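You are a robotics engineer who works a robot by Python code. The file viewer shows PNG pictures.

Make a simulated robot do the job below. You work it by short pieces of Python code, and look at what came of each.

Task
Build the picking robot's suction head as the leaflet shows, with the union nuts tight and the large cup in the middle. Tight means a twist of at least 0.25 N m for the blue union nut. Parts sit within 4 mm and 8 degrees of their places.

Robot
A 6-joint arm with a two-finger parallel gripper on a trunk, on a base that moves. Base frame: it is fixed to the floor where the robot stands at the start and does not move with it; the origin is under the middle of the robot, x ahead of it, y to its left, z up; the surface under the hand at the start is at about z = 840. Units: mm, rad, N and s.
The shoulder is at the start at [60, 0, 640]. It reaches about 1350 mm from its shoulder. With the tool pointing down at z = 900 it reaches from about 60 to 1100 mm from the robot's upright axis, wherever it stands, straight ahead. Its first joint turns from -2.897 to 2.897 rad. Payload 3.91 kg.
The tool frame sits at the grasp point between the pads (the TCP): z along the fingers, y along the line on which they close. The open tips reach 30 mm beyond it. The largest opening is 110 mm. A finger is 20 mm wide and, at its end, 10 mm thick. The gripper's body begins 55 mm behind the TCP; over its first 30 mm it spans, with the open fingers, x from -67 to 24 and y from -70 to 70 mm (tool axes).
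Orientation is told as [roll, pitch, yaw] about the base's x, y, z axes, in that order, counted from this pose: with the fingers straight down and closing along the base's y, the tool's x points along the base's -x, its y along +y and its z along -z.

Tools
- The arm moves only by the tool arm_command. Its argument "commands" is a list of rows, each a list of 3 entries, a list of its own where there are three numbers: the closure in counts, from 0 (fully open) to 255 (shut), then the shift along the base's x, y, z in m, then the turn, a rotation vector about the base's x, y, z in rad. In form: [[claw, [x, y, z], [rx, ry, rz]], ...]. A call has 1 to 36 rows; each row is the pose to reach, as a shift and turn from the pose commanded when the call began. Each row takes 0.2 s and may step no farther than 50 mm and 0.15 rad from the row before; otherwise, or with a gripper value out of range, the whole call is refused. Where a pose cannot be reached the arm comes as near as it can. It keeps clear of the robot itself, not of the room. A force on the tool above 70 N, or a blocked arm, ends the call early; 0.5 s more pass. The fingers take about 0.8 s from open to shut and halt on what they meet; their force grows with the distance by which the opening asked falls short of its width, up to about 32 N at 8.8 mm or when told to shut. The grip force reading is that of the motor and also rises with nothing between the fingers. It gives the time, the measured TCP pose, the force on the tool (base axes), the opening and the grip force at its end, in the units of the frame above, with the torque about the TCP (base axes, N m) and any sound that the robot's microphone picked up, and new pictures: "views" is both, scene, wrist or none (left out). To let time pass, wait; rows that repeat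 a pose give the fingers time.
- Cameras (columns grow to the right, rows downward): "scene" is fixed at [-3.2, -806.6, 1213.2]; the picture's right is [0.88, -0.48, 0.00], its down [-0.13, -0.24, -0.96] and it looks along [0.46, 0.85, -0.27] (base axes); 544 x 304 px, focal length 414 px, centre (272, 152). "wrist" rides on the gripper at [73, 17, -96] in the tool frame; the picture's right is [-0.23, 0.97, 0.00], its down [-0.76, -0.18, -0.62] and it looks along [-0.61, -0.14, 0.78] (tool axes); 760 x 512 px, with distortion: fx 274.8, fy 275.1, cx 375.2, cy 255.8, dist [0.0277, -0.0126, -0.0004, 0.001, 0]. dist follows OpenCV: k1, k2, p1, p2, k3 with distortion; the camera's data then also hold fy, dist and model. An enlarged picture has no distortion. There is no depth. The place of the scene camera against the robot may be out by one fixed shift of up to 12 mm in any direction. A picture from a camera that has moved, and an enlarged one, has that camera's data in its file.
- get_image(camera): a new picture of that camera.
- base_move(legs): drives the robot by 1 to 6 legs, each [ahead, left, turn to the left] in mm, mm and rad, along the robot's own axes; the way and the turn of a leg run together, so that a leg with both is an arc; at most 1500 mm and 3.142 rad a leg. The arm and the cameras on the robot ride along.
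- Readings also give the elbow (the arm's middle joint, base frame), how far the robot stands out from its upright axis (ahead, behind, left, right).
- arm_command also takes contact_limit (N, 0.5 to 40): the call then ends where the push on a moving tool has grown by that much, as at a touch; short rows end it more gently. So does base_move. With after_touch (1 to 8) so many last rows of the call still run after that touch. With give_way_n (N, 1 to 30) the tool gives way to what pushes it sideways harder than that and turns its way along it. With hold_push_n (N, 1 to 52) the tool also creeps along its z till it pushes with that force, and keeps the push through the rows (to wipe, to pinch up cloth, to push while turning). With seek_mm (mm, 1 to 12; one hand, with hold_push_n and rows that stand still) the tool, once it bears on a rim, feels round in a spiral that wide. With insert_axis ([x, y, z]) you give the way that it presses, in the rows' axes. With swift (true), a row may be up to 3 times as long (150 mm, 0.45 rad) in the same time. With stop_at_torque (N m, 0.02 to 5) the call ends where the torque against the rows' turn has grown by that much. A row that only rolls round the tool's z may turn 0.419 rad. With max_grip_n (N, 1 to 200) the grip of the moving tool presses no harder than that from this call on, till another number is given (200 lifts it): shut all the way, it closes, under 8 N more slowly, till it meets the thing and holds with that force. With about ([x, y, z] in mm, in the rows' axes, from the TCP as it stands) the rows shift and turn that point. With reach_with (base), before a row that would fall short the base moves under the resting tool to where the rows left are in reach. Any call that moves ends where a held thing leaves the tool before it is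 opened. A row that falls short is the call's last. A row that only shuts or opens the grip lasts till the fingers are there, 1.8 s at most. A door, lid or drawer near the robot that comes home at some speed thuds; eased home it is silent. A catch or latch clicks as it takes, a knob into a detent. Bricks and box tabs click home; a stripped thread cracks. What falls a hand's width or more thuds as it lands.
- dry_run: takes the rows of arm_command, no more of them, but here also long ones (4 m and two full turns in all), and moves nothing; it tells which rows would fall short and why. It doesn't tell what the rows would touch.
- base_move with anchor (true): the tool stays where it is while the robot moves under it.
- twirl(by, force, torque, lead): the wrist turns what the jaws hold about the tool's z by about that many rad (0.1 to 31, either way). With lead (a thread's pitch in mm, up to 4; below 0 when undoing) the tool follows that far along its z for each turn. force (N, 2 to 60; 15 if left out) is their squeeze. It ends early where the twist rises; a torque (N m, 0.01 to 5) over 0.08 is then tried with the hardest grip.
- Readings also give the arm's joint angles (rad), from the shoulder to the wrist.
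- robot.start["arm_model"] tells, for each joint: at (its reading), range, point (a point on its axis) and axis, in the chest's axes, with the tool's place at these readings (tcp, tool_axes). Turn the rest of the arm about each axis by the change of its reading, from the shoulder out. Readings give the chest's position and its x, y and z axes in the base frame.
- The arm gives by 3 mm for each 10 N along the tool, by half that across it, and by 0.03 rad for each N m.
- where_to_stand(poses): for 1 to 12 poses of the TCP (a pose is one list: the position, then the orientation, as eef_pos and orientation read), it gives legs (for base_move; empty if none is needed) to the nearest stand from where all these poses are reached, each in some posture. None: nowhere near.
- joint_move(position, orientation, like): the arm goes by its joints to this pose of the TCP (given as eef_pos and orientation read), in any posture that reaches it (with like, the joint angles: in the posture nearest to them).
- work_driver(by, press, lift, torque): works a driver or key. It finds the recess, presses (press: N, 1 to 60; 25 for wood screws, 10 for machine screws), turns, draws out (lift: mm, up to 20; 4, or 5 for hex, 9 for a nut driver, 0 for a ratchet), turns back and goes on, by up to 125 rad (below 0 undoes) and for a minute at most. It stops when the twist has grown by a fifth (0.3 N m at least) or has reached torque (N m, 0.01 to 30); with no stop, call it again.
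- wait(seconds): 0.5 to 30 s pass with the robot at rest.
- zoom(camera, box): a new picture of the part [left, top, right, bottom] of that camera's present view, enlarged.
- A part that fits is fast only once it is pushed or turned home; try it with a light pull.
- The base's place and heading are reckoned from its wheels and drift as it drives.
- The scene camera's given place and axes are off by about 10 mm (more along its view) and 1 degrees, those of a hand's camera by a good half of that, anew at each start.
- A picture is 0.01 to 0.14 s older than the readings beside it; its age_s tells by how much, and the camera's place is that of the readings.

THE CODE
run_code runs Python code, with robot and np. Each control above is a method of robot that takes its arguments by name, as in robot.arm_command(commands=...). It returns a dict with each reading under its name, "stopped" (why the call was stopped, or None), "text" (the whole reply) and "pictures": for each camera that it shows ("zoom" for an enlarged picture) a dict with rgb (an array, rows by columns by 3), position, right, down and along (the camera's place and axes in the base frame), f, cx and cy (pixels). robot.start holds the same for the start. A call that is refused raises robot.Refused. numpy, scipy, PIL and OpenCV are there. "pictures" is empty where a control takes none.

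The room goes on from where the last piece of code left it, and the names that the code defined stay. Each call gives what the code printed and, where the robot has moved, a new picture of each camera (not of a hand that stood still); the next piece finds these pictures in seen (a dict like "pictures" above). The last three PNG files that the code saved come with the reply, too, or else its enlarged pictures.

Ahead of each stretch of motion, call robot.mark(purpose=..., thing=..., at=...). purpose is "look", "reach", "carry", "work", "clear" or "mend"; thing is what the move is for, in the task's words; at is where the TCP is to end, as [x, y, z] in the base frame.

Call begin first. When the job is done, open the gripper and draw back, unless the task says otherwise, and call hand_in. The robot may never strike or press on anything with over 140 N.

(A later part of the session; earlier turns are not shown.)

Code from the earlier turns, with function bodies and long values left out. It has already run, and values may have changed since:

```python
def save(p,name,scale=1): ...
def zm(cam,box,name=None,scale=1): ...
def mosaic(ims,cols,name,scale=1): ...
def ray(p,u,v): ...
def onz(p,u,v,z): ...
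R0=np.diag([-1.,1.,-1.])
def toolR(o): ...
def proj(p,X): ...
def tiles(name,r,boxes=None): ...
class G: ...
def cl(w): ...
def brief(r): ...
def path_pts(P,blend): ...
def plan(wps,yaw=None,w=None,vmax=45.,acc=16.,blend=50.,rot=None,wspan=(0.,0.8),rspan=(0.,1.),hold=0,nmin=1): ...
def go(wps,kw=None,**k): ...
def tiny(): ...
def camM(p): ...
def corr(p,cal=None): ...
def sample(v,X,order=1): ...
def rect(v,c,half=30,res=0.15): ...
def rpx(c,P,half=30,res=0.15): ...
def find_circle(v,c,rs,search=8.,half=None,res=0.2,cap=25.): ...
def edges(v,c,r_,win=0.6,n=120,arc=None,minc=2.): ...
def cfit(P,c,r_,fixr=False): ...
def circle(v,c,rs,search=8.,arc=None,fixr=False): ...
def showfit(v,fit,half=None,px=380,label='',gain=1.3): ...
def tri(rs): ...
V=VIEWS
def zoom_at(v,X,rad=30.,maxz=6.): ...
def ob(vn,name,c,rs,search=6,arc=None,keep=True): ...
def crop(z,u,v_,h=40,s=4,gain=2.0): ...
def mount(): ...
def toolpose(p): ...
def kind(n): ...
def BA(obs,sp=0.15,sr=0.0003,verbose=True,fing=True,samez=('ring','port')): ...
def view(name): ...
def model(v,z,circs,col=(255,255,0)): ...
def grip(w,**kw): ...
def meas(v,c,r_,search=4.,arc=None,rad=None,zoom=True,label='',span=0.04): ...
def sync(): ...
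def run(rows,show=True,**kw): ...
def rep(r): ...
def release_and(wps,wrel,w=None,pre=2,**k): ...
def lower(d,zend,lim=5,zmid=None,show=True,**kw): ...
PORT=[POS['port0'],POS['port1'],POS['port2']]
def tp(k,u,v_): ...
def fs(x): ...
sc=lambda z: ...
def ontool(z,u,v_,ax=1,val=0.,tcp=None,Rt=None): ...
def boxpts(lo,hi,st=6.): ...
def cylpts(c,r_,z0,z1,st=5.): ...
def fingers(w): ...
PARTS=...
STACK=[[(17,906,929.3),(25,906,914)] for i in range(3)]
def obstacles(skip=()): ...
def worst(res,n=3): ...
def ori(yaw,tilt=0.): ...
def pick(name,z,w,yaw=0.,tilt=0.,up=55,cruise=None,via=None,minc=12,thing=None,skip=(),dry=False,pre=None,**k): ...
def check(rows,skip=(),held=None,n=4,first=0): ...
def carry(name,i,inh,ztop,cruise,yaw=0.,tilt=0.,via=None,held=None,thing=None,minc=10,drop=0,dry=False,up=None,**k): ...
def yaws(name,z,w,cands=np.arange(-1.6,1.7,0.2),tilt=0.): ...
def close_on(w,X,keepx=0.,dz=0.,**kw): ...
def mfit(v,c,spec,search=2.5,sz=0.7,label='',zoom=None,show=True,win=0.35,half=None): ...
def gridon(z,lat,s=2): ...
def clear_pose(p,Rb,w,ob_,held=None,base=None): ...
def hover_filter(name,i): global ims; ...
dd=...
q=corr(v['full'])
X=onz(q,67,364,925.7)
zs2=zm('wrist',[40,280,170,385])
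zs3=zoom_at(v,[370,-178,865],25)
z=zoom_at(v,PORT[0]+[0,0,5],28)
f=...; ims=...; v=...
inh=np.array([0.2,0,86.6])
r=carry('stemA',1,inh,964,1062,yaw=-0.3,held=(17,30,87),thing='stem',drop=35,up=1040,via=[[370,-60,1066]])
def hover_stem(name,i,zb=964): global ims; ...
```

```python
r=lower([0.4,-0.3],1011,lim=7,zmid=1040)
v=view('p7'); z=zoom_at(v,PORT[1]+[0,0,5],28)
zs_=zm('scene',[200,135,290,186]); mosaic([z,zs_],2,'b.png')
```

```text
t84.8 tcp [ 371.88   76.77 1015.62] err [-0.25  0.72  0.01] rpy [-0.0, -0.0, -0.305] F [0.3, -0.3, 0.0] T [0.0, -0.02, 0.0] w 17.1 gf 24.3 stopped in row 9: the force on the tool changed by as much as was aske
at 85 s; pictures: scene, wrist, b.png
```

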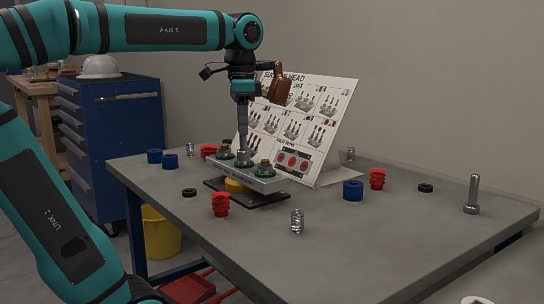

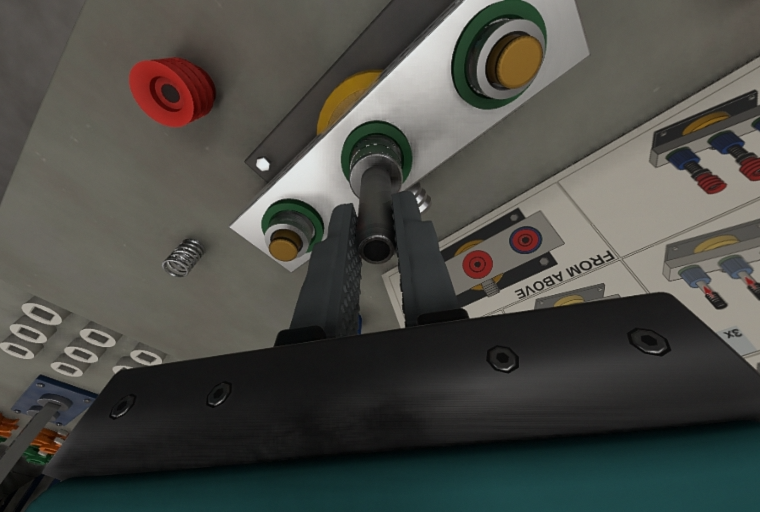

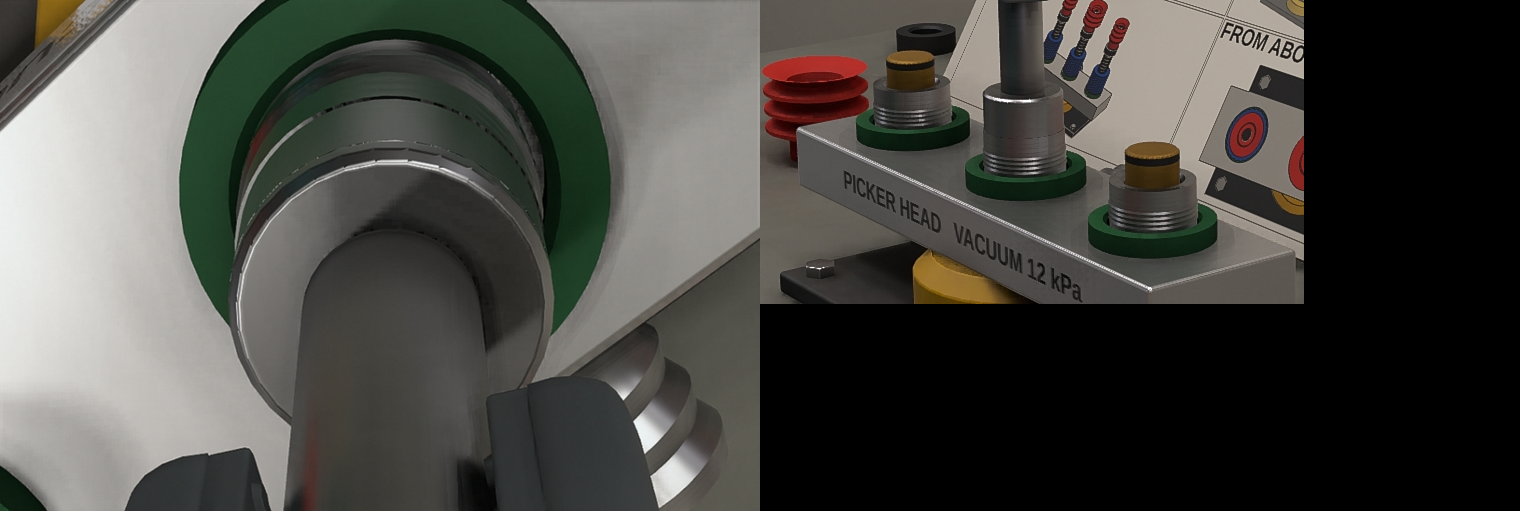

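```python
STACK[1]=[(17,906,945),(25,906,914),(9,945,1015.5)]
robot.mark(purpose='clear',thing='stem',at=[372,76,1065]); r=grip(32)
def graspose(name,ztop,depth,yaw,tilt,xo=0.):
    """TCP pose with the part's axis through the pads, depth mm below its top at the tips' middle"""
    Rb=ori(yaw,tilt); Rt=Rb.as_matrix()@R0
    return np.r_[PARTS[name][:2],ztop-depth]-Rt@[xo,0,30],Rb
ob_=obstacles(['stemC'])
for base in ([0,0],[-50,0],[-70,0],[-70,150],[-70,-200]):
    for yw in (-1.4,1.75):
        p,Rb=graspose('stemC',925.7,14,yw,0); print('stemC',base,yw,worst(clear_pose(p,Rb,34,ob_,base=base),4))
ob_=obstacles(['sprC','stemB','nutC'])
for base in ([-60,0],[-60,-100],[-60,-200],[-70,-300],[-70,-400]):
    best=[]
    for tl in (0.5,0.6,0.7,0.8,0.9):
        for yw in np.arange(1.2,2.0,0.1):
            p,Rb=graspose('sprC',885,22,yw,tl); res=clear_pose(p,Rb,40,ob_,base=base); best.append((min(res.values()),tl,round(yw,1),worst(res,4)))
    best.sort(key=lambda t:-t[0]); print(base); [print('   ',b[1:]) for b in best[:3]]
```

```text
t85.3 tcp [ 371.71   77.16 1015.78] err [-0.43  1.11  0.16] rpy [-0.0, 0.0, -0.305] F [-1.4, 0.1, 0.6] T [0.02, -0.01, 0.03] w 32.1 gf 0.1  {'mean force': [-0.18, -0.3, -0.08]}
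stemC [0, 0] -1.4 [(('upper arm', 'table'), 1), (('forearm', 'leaflet'), 14), (('body', 'leaflet'), 20), (('hub', 'wall'), 32)]
stemC [0, 0] 1.75 [(('upper arm', 'table'), 1), (('forearm', 'leaflet'), 14), (('body', 'leaflet'), 20), (('hub', 'wall'), 32)]
stemC [-50, 0] -1.4 [(('forearm', 'leaflet'), 12), (('body', 'leaflet'), 20), (('upper arm', 'table'), 32), (('body', 'wall'), 33)]
stemC [-50, 0] 1.75 [(('forearm', 'leaflet'), 12), (('body', 'leaflet'), 20), (('upper arm', 'table'), 32), (('body', 'wall'), 33)]
stemC [-70, 0] -1.4 [(('forearm', 'leaflet'), 10), (('body', 'leaflet'), 20), (('body', 'wall'), 33), (('hub', 'wall'), 34)]
stemC [-70, 0] 1.75 [(('forearm', 'leaflet'), 10), (('body', 'leaflet'), 20), (('body', 'wall'), 33), (('hub', 'wall'), 34)]
stemC [-70, 150] -1.4 [(('forearm', 'leaflet'), 13), (('body', 'leaflet'), 20), (('body', 'wall'), 33), (('fing', 'leaflet'), 37)]
stemC [-70, 150] 1.75 [(('forearm', 'leaflet'), 13), (('body', 'leaflet'), 20), (('body', 'wall'), 33), (('fing', 'leaflet'), 37)]
stemC [-70, -200] -1.4 [(('forearm', 'leaflet'), -1), (('body', 'leaflet'), 20), (('upper arm', 'table'), 23), (('hub', 'wall'), 28)]
stemC [-70, -200] 1.75 [(('forearm', 'leaflet'), -1), (('body', 'leaflet'), 20), (('upper arm', 'table'), 23), (('hub', 'wall'), 28)]
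[-60, 0]
    (0.9, np.float64(1.6), [(('forearm', 'leaflet'), -7), (('lamp', 'wall'), 18), (('cam', 'table'), 18), (('body', 'wall'), 23)])
    (0.9, np.float64(1.5), [(('forearm', 'leaflet'), -7), (('lamp', 'wall'), 17), (('cam', 'table'), 18), (('body', 'leaflet'), 23)])
    (0.9, np.float64(1.7), [(('forearm', 'leaflet'), -8), (('body', 'wall'), 17), (('hub', 'wall'), 17), (('cam', 'table'), 18)])
[-60, -100]
    (0.9, np.float64(1.7), [(('forearm', 'leaflet'), 10), (('body', 'wall'), 17), (('cam', 'table'), 18), (('lamp', 'wall'), 18)])
    (0.9, np.float64(1.6), [(('forearm', 'leaflet'), 9), (('lamp', 'wall'), 18), (('cam', 'table'), 18), (('body', 'wall'), 23)])
    (0.9, np.float64(1.5), [(('forearm', 'leaflet'), 7), (('lamp', 'wall'), 17), (('cam', 'table'), 18), (('body', 'leaflet'), 23)])
[-60, -200]
    (0.9, np.float64(1.6), [(('lamp', 'wall'), 18), (('cam', 'table'), 18), (('body', 'wall'), 23), (('forearm', 'leaflet'), 24)])
    (0.9, np.float64(1.5), [(('lamp', 'wall'), 17), (('cam', 'table'), 18), (('forearm', 'leaflet'), 21), (('body', 'leaflet'), 23)])
    (0.9, np.float64(1.7), [(('body', 'wall'), 17), (('cam', 'table'), 18), (('lamp', 'wall'), 18), (('hub', 'wall'), 23)])
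[-70, -300]
    (0.9, np.float64(1.6), [(('lamp', 'wall'), 18), (('cam', 'table'), 18), (('body', 'wall'), 23), (('body', 'leaflet'), 29)])
    (0.9, np.float64(1.5), [(('lamp', 'wall'), 17), (('cam', 'table'), 18), (('body', 'leaflet'), 23), (('cam', 'lbase'), 28)])
    (0.9, np.float64(1.7), [(('body', 'wall'), 17), (('cam', 'table'), 18), (('lamp', 'wall'), 18), (('hub', 'wall'), 27)])
[-70, -400]
    (0.9, np.float64(1.6), [(('lamp', 'wall'), 18), (('cam', 'table'), 18), (('body', 'wall'), 23), (('body', 'leaflet'), 29)])
    (0.9, np.float64(1.5), [(('lamp', 'wall'), 17), (('cam', 'table'), 18), (('body', 'leaflet'), 23), (('cam', 'lbase'), 28)])
    (0.9, np.float64(1.7), [(('body', 'wall'), 17), (('cam', 'table'), 18), (('lamp', 'wall'), 18), (('hub', 'wall'), 32)])
at 85 s; pictures: scene, wrist
```

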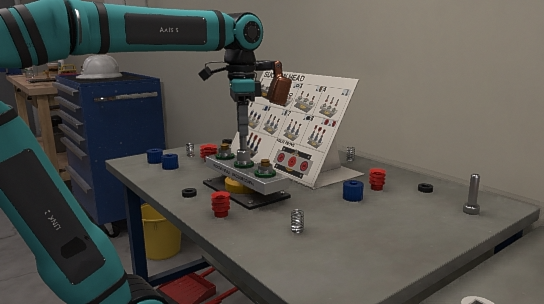

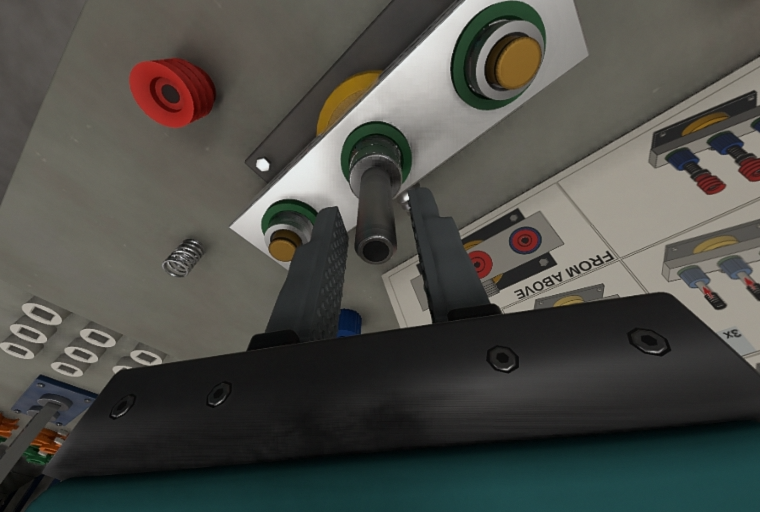

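```python
r=go([G.cmd+[0,0,52]],acc=12)
v=view('b0'); ims=[]
pre=[mfit(v,PORT[i],[(16.8,0,100)],label=f'port{i}',search=2.5,zoom=24) for i in (0,2)]; pre_off=G.cmd-G.tcp
robot.mark(purpose='reach',thing='stem',at=[748.6,-286.1,926])
e0=G.tcp.copy(); b0=r['robot x, y, heading']
r=robot.base_move(legs=[[-45,0,0]]); G.r=r; sync(); print(r['text'][:600]); print(b0,r['robot x, y, heading'],G.tcp-e0,G.Rm.as_euler('xyz'))
v=view('b1')
post=[mfit(v,PORT[i],[(16.8,0,100)],label=f'port{i}',search=4,zoom=28) for i in (0,2)]
mosaic(ims,4,'a.png')
```

```text
t86.6 tcp [ 372.33   75.68 1069.33] err [ 0.2  -0.37  1.71] rpy [-0.001, -0.0, -0.305] F [0.2, 0.4, -1.3] T [-0.03, 0.0, 0.0] w 32.1 gf 0.0  
port0 [386.14 -13.2  929.6 ] inl 75/79
port2 [358.2  164.74 929.73] inl 88/88
time_s: 87.6
eef_pos: [326.3, 76.4, 1069.0]
orientation: [-0.002, -0.001, -0.307]
ft_force: [0.9, -0.4, 0.6]
torque: [0.0, 0.02, 0.03]
grip_width: 32.1
grasp_force: 0.0
joint angles: [-0.241, -0.461, 0.0, 1.963, -0.003, 1.639, 0.548]
elbow: [-201.5, -52.2, 1190.8]
robot x, y, heading: [-49.2, 3.0, -0.0]
stands out: [494.0, 305.0, 305.0, 305.0]
chest position: [14.2, -0.1, 639.4]
chest axes: [[1.0, 0.0, -0.0012], [0.0, 1.0, 0.0], [0.0012, 0.0, 1.0]]
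[0.8, 0.3, -0.001] [-49.2, 3.0, -0.0] [-45.5    0.56  -0.26] [-0.  -0.  -0.3]
port0 [383.78 -15.19 928.3 ] inl 34/47
port2 [357.7  165.07 929.79] inl 86/87
at 88 s; pictures: scene, wrist, a.png
```

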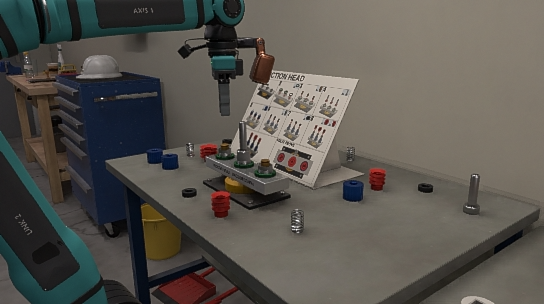

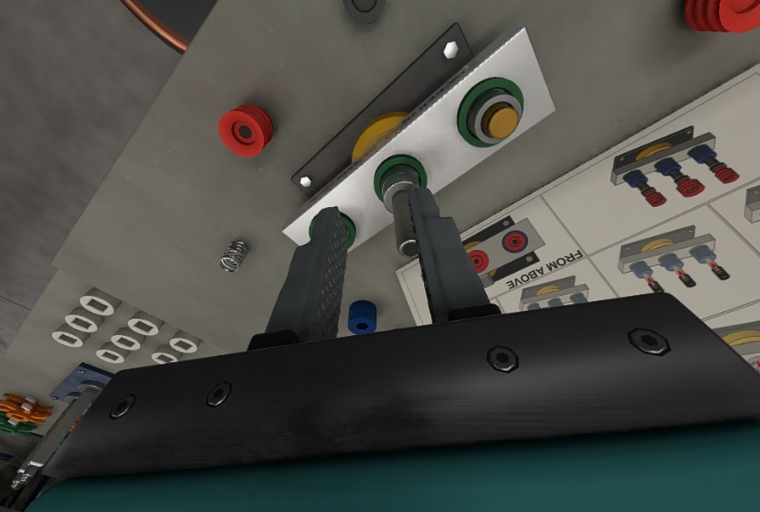

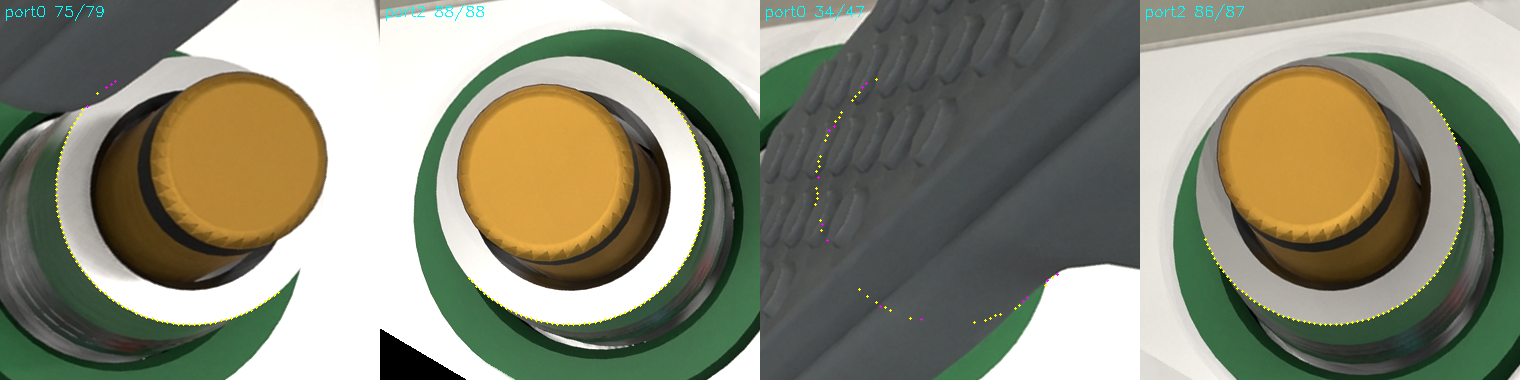

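```python
G.cmd=G.cmd+[-45.5,0.4,0]; G.base=np.array([-45.5,0.5])
r=pick('stemB',926,36,yaw=-0.4,thing='stem',up=0,minc=14,via=[[450,-130,1062],[748.6,-286.1,1000]])
def at_stem(name,vn):
    global ims
    v=view(vn); ims=[]; f=meas(v,np.r_[PARTS[name][:2],925.7],5.5,label='tip',search=5,rad=20); print(G.Rt.T@(f['X']-G.tcp))
    mosaic([v['tiles'][0],np.hstack(ims)],2,'a.png'); return f
if r: f=at_stem('stemB','g8')
```

```text
18 rows; clearance fing-port1 22 (row 2), upper arm-table 37 (row 17), lamp-wall 42 (row 16), lamp-port1 92 (row 0)
t92.4 tcp [ 748.05 -286.57  927.55] err [-0.55 -0.47  1.55] rpy [-0.001, 0.001, -0.406] F [0.2, 0.4, 0.5] T [-0.01, 0.02, 0.02] w 35.2 gf 0.1  
tip at z guess [ 747.15 -286.04  925.7 ] r 5.5 by size [ 747.16 -286.04  925.69] n 120
[1.03 0.14 1.86]
at 92 s; pictures: scene, wrist, a.png
```

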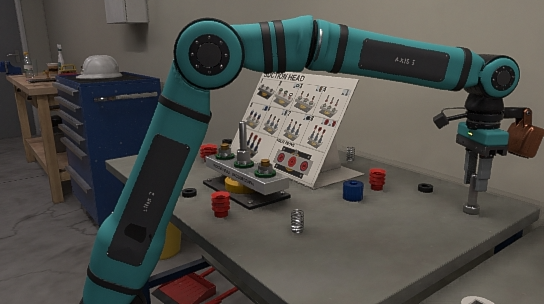

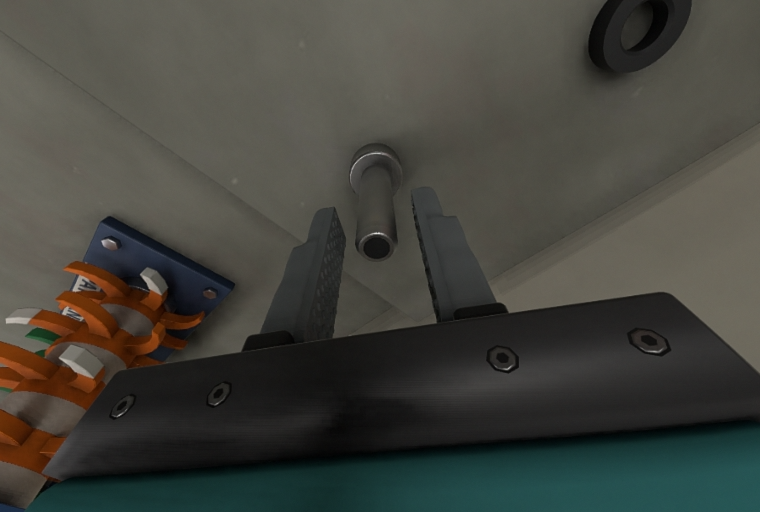

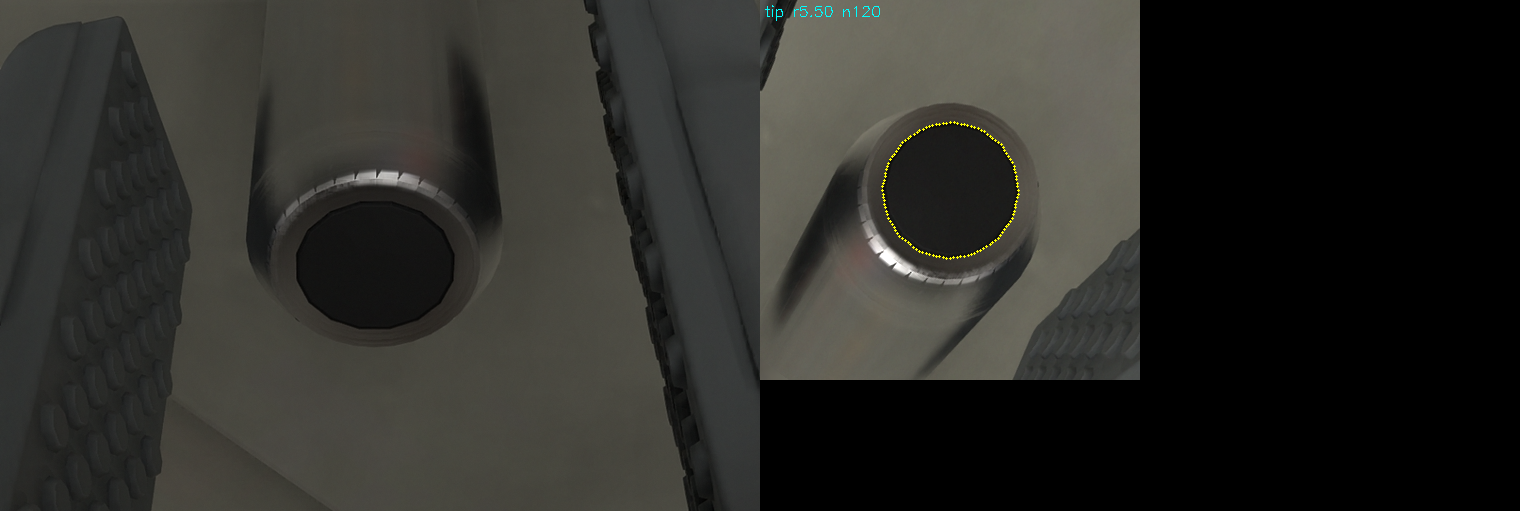

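```python
wc=G.tcp+G.Rt@[0,0,-205]; er=np.r_[wc[:2]-G.base-[60,0],0]; er/=np.linalg.norm(er); el=np.array([-er[1],er[0],0]); print(wc,G.r['elbow'],G.r['joint angles'])
zD=zm('scene',[350,20,544,128]); save(gridon(zD,0),'b.png',1.3)
r,d=close_on(10,f['X'],keepx=None)
inh=np.array([1.0,0,87.2])
r=carry('stemB',0,inh,964,1062,yaw=-0.4,held=(17,30,87),thing='stem',drop=35,up=1020,via=[[440,-120,1066]])
if r: hd,pp,ff=hover_stem('h8',0)
```

```text
[ 748.3  -286.48 1132.55] [234.4, -84.8, 1187.5] [0.372, 0.33, 0.0, 1.415, 0.0, 1.391, 0.035]
t93.1 tcp [ 748.23 -287.04  926.77] err [-0.37 -0.94  0.77] rpy [-0.001, 0.001, -0.407] F [-0.9, 0.6, 0.8] T [0.07, 0.01, -0.02] w 17.3 gf 27.5  {'mean force': [-0.17, 0.09, -0.21]}
16 rows; clearance upper arm-table 37 (row 0), lamp-wall 42 (row 0), held-bar 58 (row 15), held-port1 62 (row 15)
t96.9 tcp [ 385.44  -11.64 1053.29] err [-0.98  1.39  2.09] rpy [0.001, -0.0, -0.407] F [-0.2, 0.0, -1.8] T [0.0, -0.05, 0.01] w 17.3 gf 26.8  
tip at z guess [ 384.    -10.9  1051.89] r 5.45 by size [ 384.46  -11.23 1051.13] n 120
head [384.05 -10.71 982.99] inl 75/92
head foot [383.62 -10.42 967.7 ] inl 47/48
port [385.23 -13.45 929.62] inl 63/66
filter [384.42 -13.68 940.42] inl 20/29
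tip in hand [ 1.06 -0.02  2.16] head in hand [ 1.65  0.25 70.3 ]
port-head [  1.18  -2.74 -53.37] filter-head [  0.38  -2.96 -42.57] foot-head [ -0.43   0.3  -15.29] port in cmd frame [386.21 -14.85 927.53]
at 97 s; pictures: scene, wrist, b.png, a.png
```

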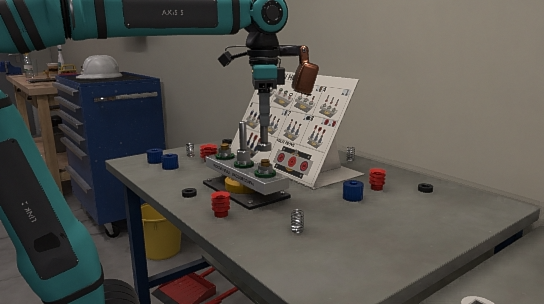

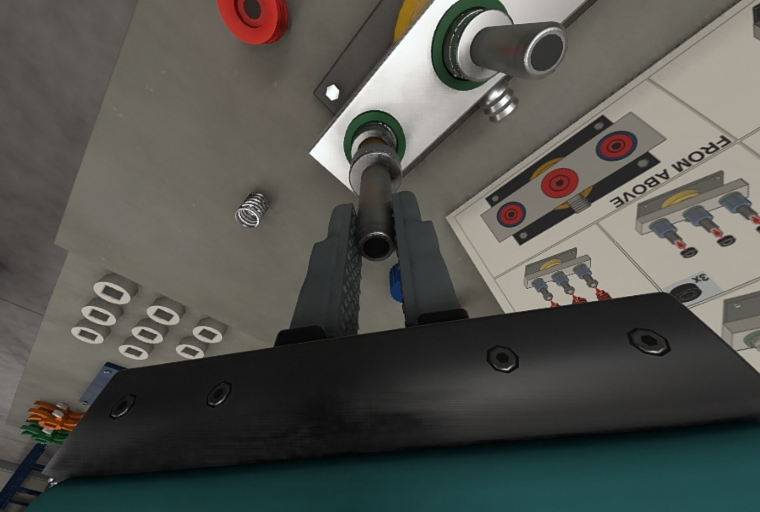

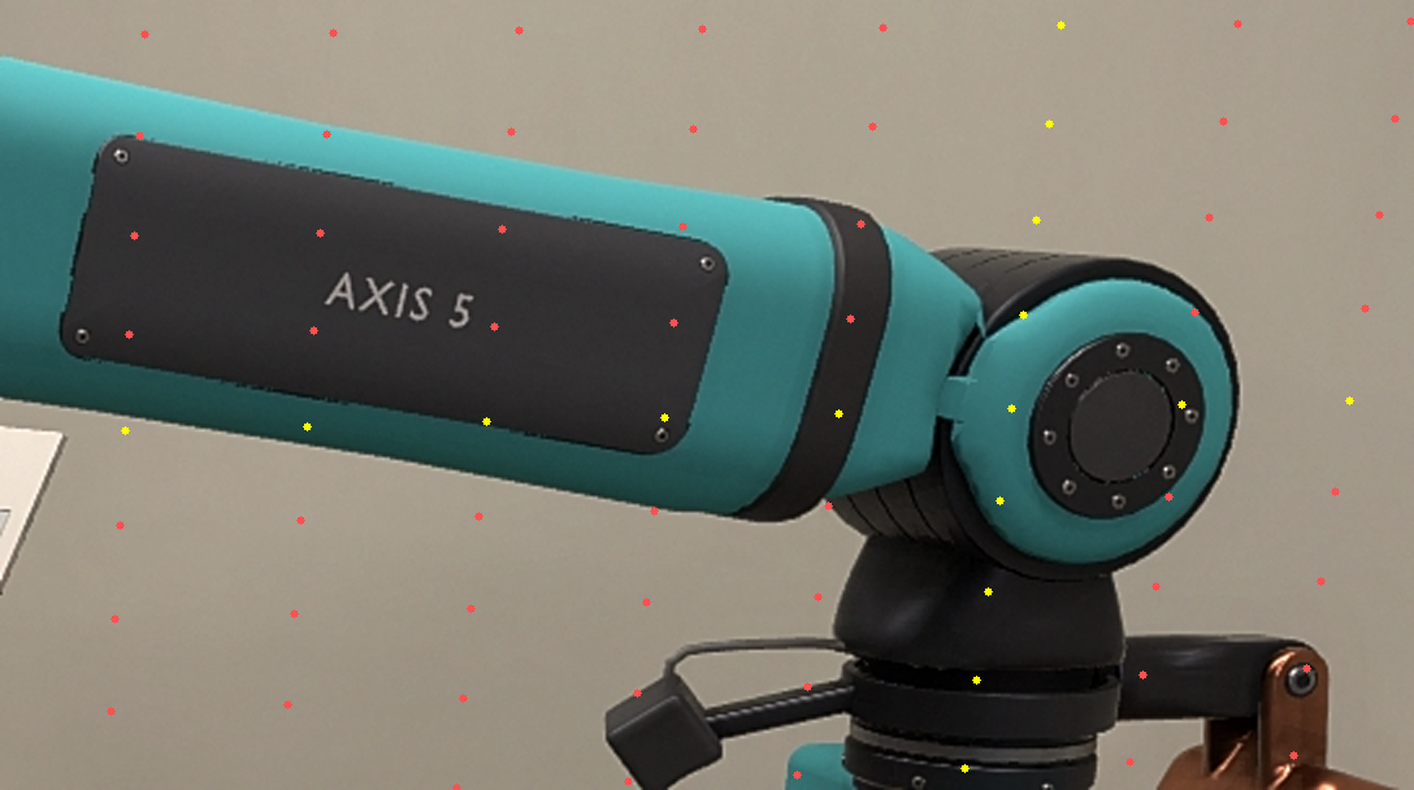

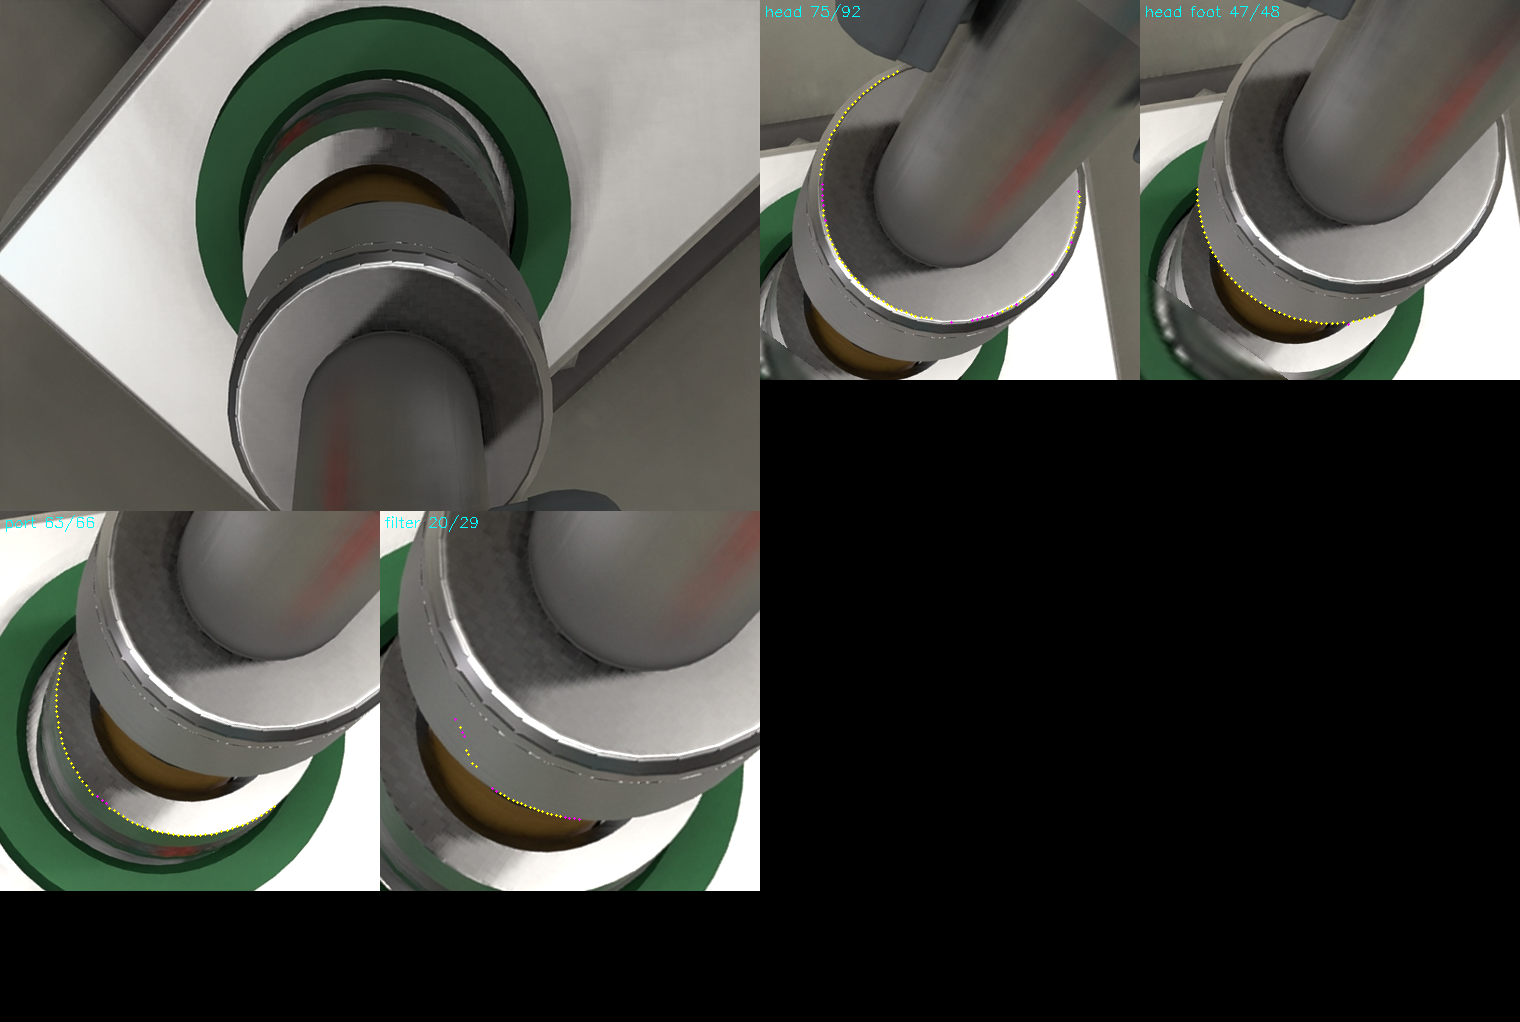

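```python
r=lower([0.7,-2.0],1011,lim=7,zmid=1040)
v=view('p8'); z=zoom_at(v,PORT[0]+[0,0,5],28)
zs_=zm('scene',[200,135,290,186]); mosaic([z,zs_],2,'b.png')
```

```text
t99.4 tcp [ 386.49  -14.4  1018.51] err [-0.64  0.63  0.03] rpy [-0.001, 0.003, -0.405] F [0.0, -0.4, -0.6] T [-0.06, 0.0, -0.03] w 17.3 gf 27.4 stopped in row 9: the force on the tool changed by as much as was aske
at 99 s; pictures: scene, wrist, b.png
```

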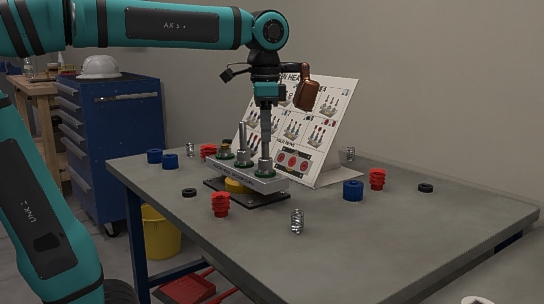

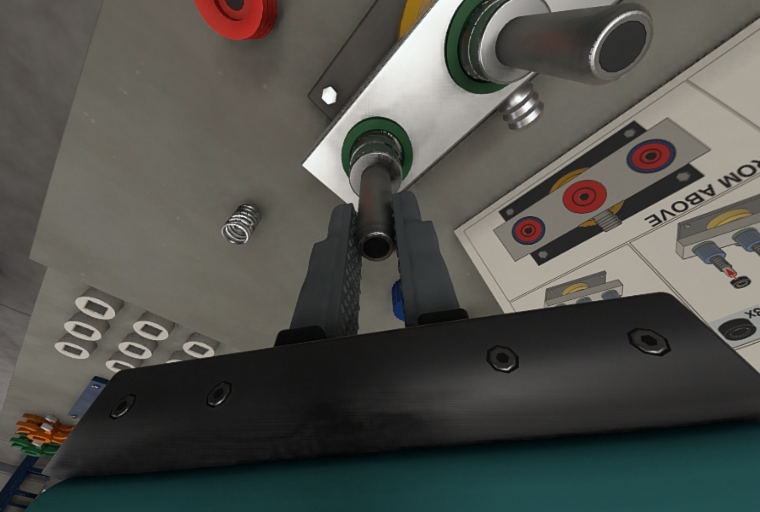

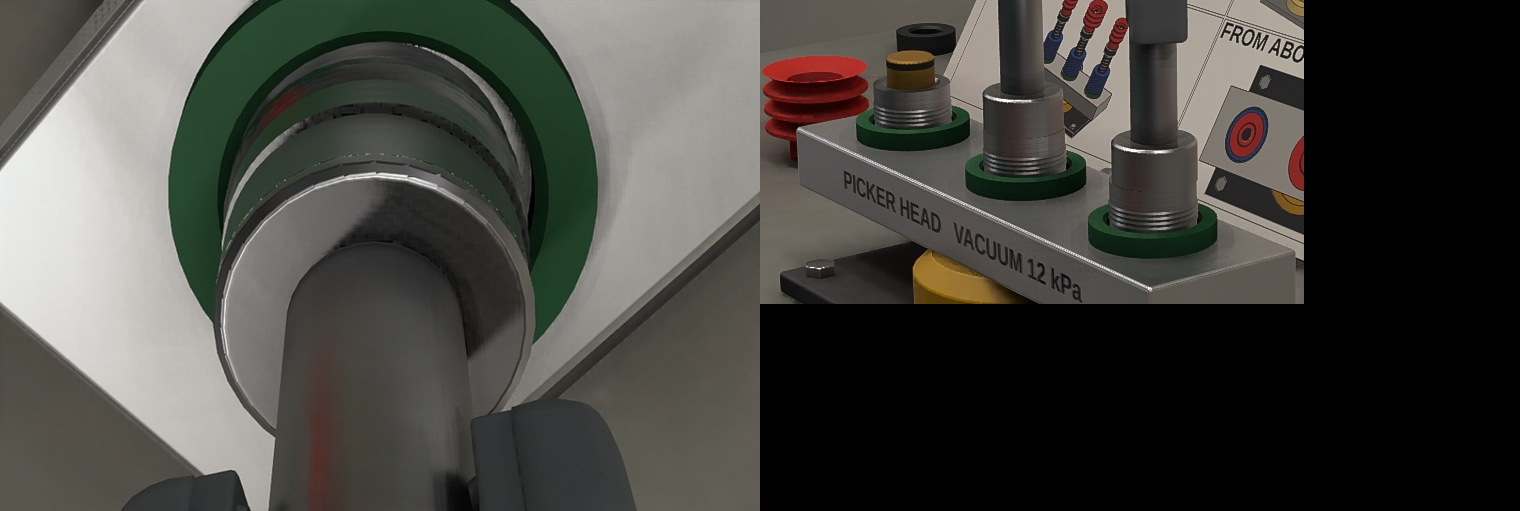

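```python
ims=[]
pp=mfit(v,PORT[0],[(16.8,0,70)],label='port',search=2.); ft=meas(v,G.tcp+G.Rt@[1.06,0,2.0],5.5,label='tip',search=2,rad=20)
t1=meas(v,np.r_[PORT[1][:2],1015.3],5.5,label='tip1',search=3,rad=14)
print(ft['X']-pp,ft['X']-t1['X'])
zs_=zm('scene',[228,148,282,178]); save(zs_,'a.png',2)
```

```text
port [384.68 -13.31 930.14] inl 62/62
tip at z guess [ 385.43  -13.93 1016.52] r 5.49 by size [ 385.55  -14.02 1016.32] n 120
tip1 at z guess [ 371.3    76.67 1015.3 ] r 5.57 by size [ 370.82   76.07 1016.38] n 120
[ 0.87 -0.71 86.18] [ 14.73 -90.09  -0.06]
at 99 s; pictures: a.png
```

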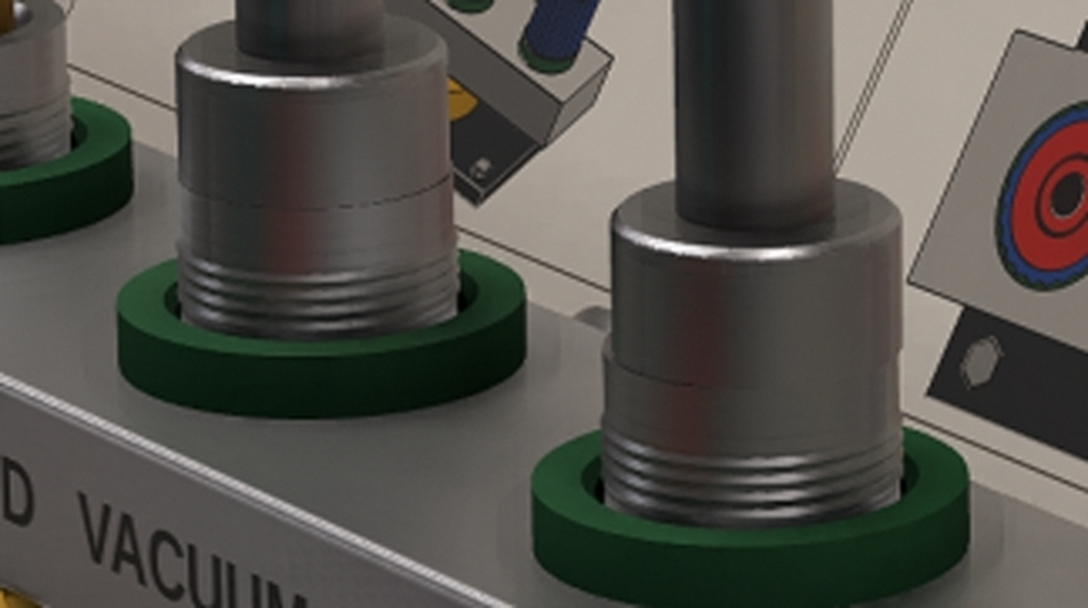

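```python
r=run([[G.claw,[-0.0008,0.00065,0],[0,0,0]]]*2)
v=view('p8b'); ims=[]
pp=mfit(v,PORT[0],[(16.8,0,70)],label='port',search=2.,zoom=26); ft=meas(v,G.tcp+G.Rt@[1.06,0,2.0],5.5,label='tip',search=2,rad=20); print(ft['X']-pp)
STACK[0]=[(17,906,945),(25,906,914),(9,945,1015.5)]
robot.mark(purpose='clear',thing='stem',at=[386,-14,1068]); r=grip(32)
ob_=obstacles(['stemC'])
for yw in (-1.3,-1.42,-1.55):
    p,Rb=graspose('stemC',925.7,15,yw,0); print(yw,p,worst(clear_pose(p,Rb,34,ob_),5))
p,Rb=graspose('stemC',925.7,15,-1.42,0)
rows=plan([np.r_[G.cmd[:2],1085],[470,200,1165],[722,345,1185],p+[6,0,45]],rot=Rb,w=34,acc=12,vmax=45,blend=55,rspan=(.15,.6)); check(rows,['stemC'],n=6,first=2)
tiny()
```

```text
t100.1 tcp [ 386.14  -12.81 1016.56] err [-0.19  1.58 -1.92] rpy [0.001, 0.002, -0.406] F [-0.7, -0.7, -0.1] T [0.04, -0.06, -0.02] w 17.3 gf 27.2  
port [385.45 -12.48 927.68] inl 59/61
tip at z guess [ 385.08  -12.33 1014.56] r 5.49 by size [ 385.18  -12.4  1014.4 ] n 120
[-0.27  0.08 86.72]
t101.4 tcp [ 384.78  -14.4  1016.92] err [-1.54 -0.01 -1.56] rpy [0.0, 0.002, -0.405] F [-0.7, -0.1, 0.2] T [-0.02, 0.04, -0.02] w 32.5 gf 0.1  {'mean force': [0.13, -0.28, -0.1]}
-1.3 [716.5 368.8 940.7] [(('forearm', 'leaflet'), 11), (('body', 'leaflet'), 20), (('upper arm', 'table'), 29), (('body', 'wall'), 31), (('hub', 'wall'), 33)]
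-1.42 [716.5 368.8 940.7] [(('forearm', 'leaflet'), 11), (('body', 'leaflet'), 20), (('upper arm', 'table'), 29), (('hub', 'wall'), 33), (('body', 'wall'), 33)]
-1.55 [716.5 368.8 940.7] [(('forearm', 'leaflet'), 11), (('body', 'leaflet'), 19), (('upper arm', 'table'), 29), (('body', 'wall'), 31), (('hub', 'wall'), 33)]
21 rows; clearance fing-port0 11 (row 2), upper arm-table 19 (row 14), body-wall 27 (row 20), hub-wall 27 (row 20), body-leaflet 31 (row 20), lamp-leaflet 38 (row 17)
at 101 s; pictures: scene, wrist, n.png
```

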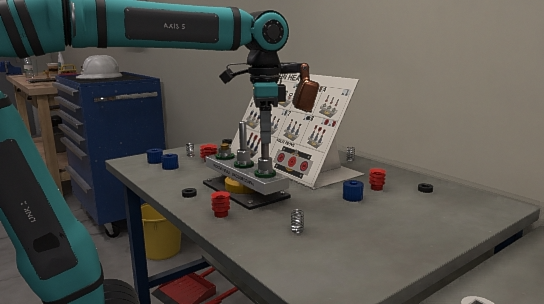

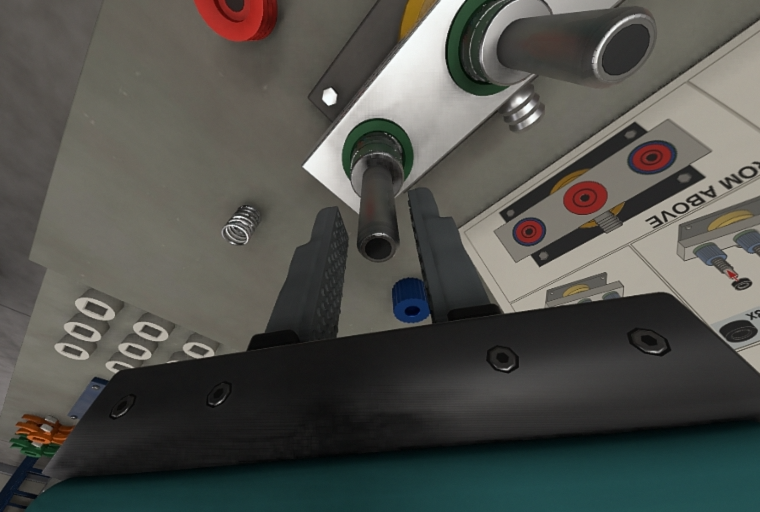

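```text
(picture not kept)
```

```python
G.cmd[2]-=0.6
rows=plan([np.r_[G.cmd[:2],1095],[470,200,1168],[718,350,1178],p+[2,0,36]],rot=Rb,w=34,acc=12,vmax=45,blend=50,rspan=(.15,.6)); c=check(rows,['stemC','port0'],n=6)
print(robot.dry_run(commands=rows)['text'][:100])
if c>17:
    robot.mark(purpose='reach',thing='stem',at=p.tolist()); r=run(rows)
    v=view('g9'); ims=[]; f=meas(v,np.r_[PARTS['stemC'][:2],925.7],5.5,label='tip',search=5,rad=20); print(G.Rt.T@(f['X']-G.tcp))
    zD=zm('scene',[235,30,345,92]); mosaic([zD,ims[0]],2,'a.png',1.4)
```

```text
21 rows; clearance upper arm-table 21 (row 14), body-leaflet 26 (row 20), hub-wall 31 (row 20), body-wall 31 (row 20), lamp-leaflet 34 (row 17), fing-leaflet 40 (row 12)
every row is in reach
t106.7 tcp [716.32 366.86 974.92] err [-2.18 -1.94 -1.78] rpy [-0.001, -0.0, -1.425] F [0.2, -0.2, -0.3] T [0.02, 0.04, 0.01] w 33.5 gf 0.1  
tip at z guess [714.14 367.11 925.7 ] r 5.45 by size [714.08 366.52 924.51] n 120
[-0.01 -2.22 50.41]
at 107 s; pictures: scene, wrist, a.png
```

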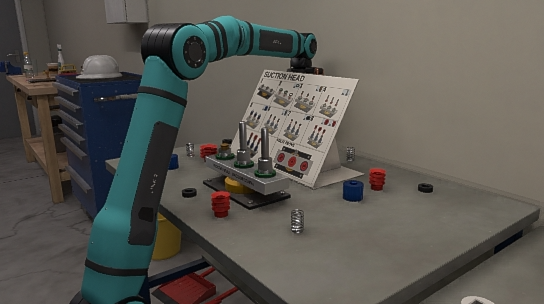

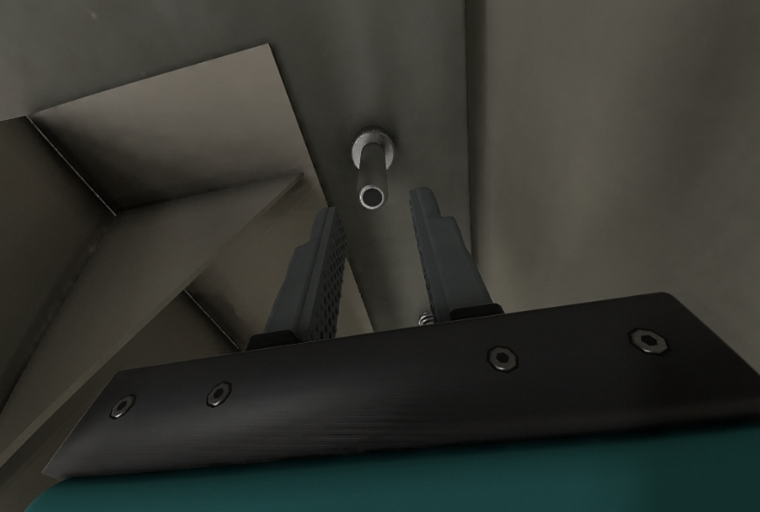

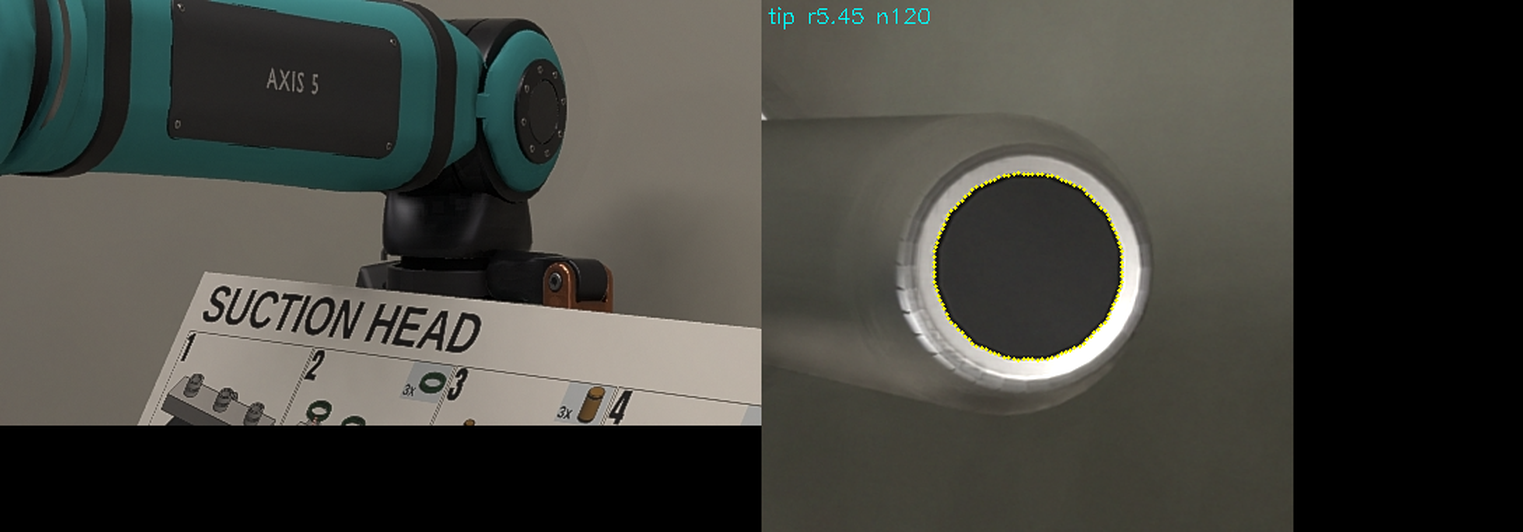

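```python
q=corr(v['full']); print('strut foot',onz(q,303,173,842),onz(q,117,214,842),'base corner',onz(q,269,43,842),'table edge',onz(q,466,20,839.7),onz(q,470,255,839.7))
zS=zm('wrist',[365,280,491,365]); v['tiles'].append(zS); save(np.clip(zS['rgb']*2.,0,255).astype(np.uint8),'b.png')
d=f['X']+[0,0,16.5]-G.tcp; print(d)
r=go([G.cmd+[d[0],d[1],-12],G.cmd+d],vmax=14,acc=6,blend=6)
v=view('g9b'); ims=[]; f=meas(v,G.tcp-[0,0,16.5],5.5,label='tip',search=3,rad=20); print(G.Rt.T@(f['X']-G.tcp))
zD=zm('scene',[235,40,345,102]); mosaic([zD,ims[0]],2,'a.png',1.4)
```

```text
strut foot [654.79 352.41 842.  ] [477.92 327.84 842.  ] base corner [654.2  436.81 842.  ] table edge [777.46 437.71 839.7 ] [804.88 251.41 839.7 ]
[ -2.24  -0.34 -33.91]
t108.1 tcp [714.99 368.64 942.17] err [-1.27  0.19 -0.62] rpy [-0.002, 0.001, -1.426] F [-0.4, 0.2, -0.5] T [0.01, -0.01, -0.02] w 33.5 gf 0.0  
tip at z guess [715.28 368.31 925.67] r 5.48 by size [715.26 368.   925.19] n 120
[-0.7   0.22 16.98]
at 108 s; pictures: scene, wrist, b.png, a.png
```

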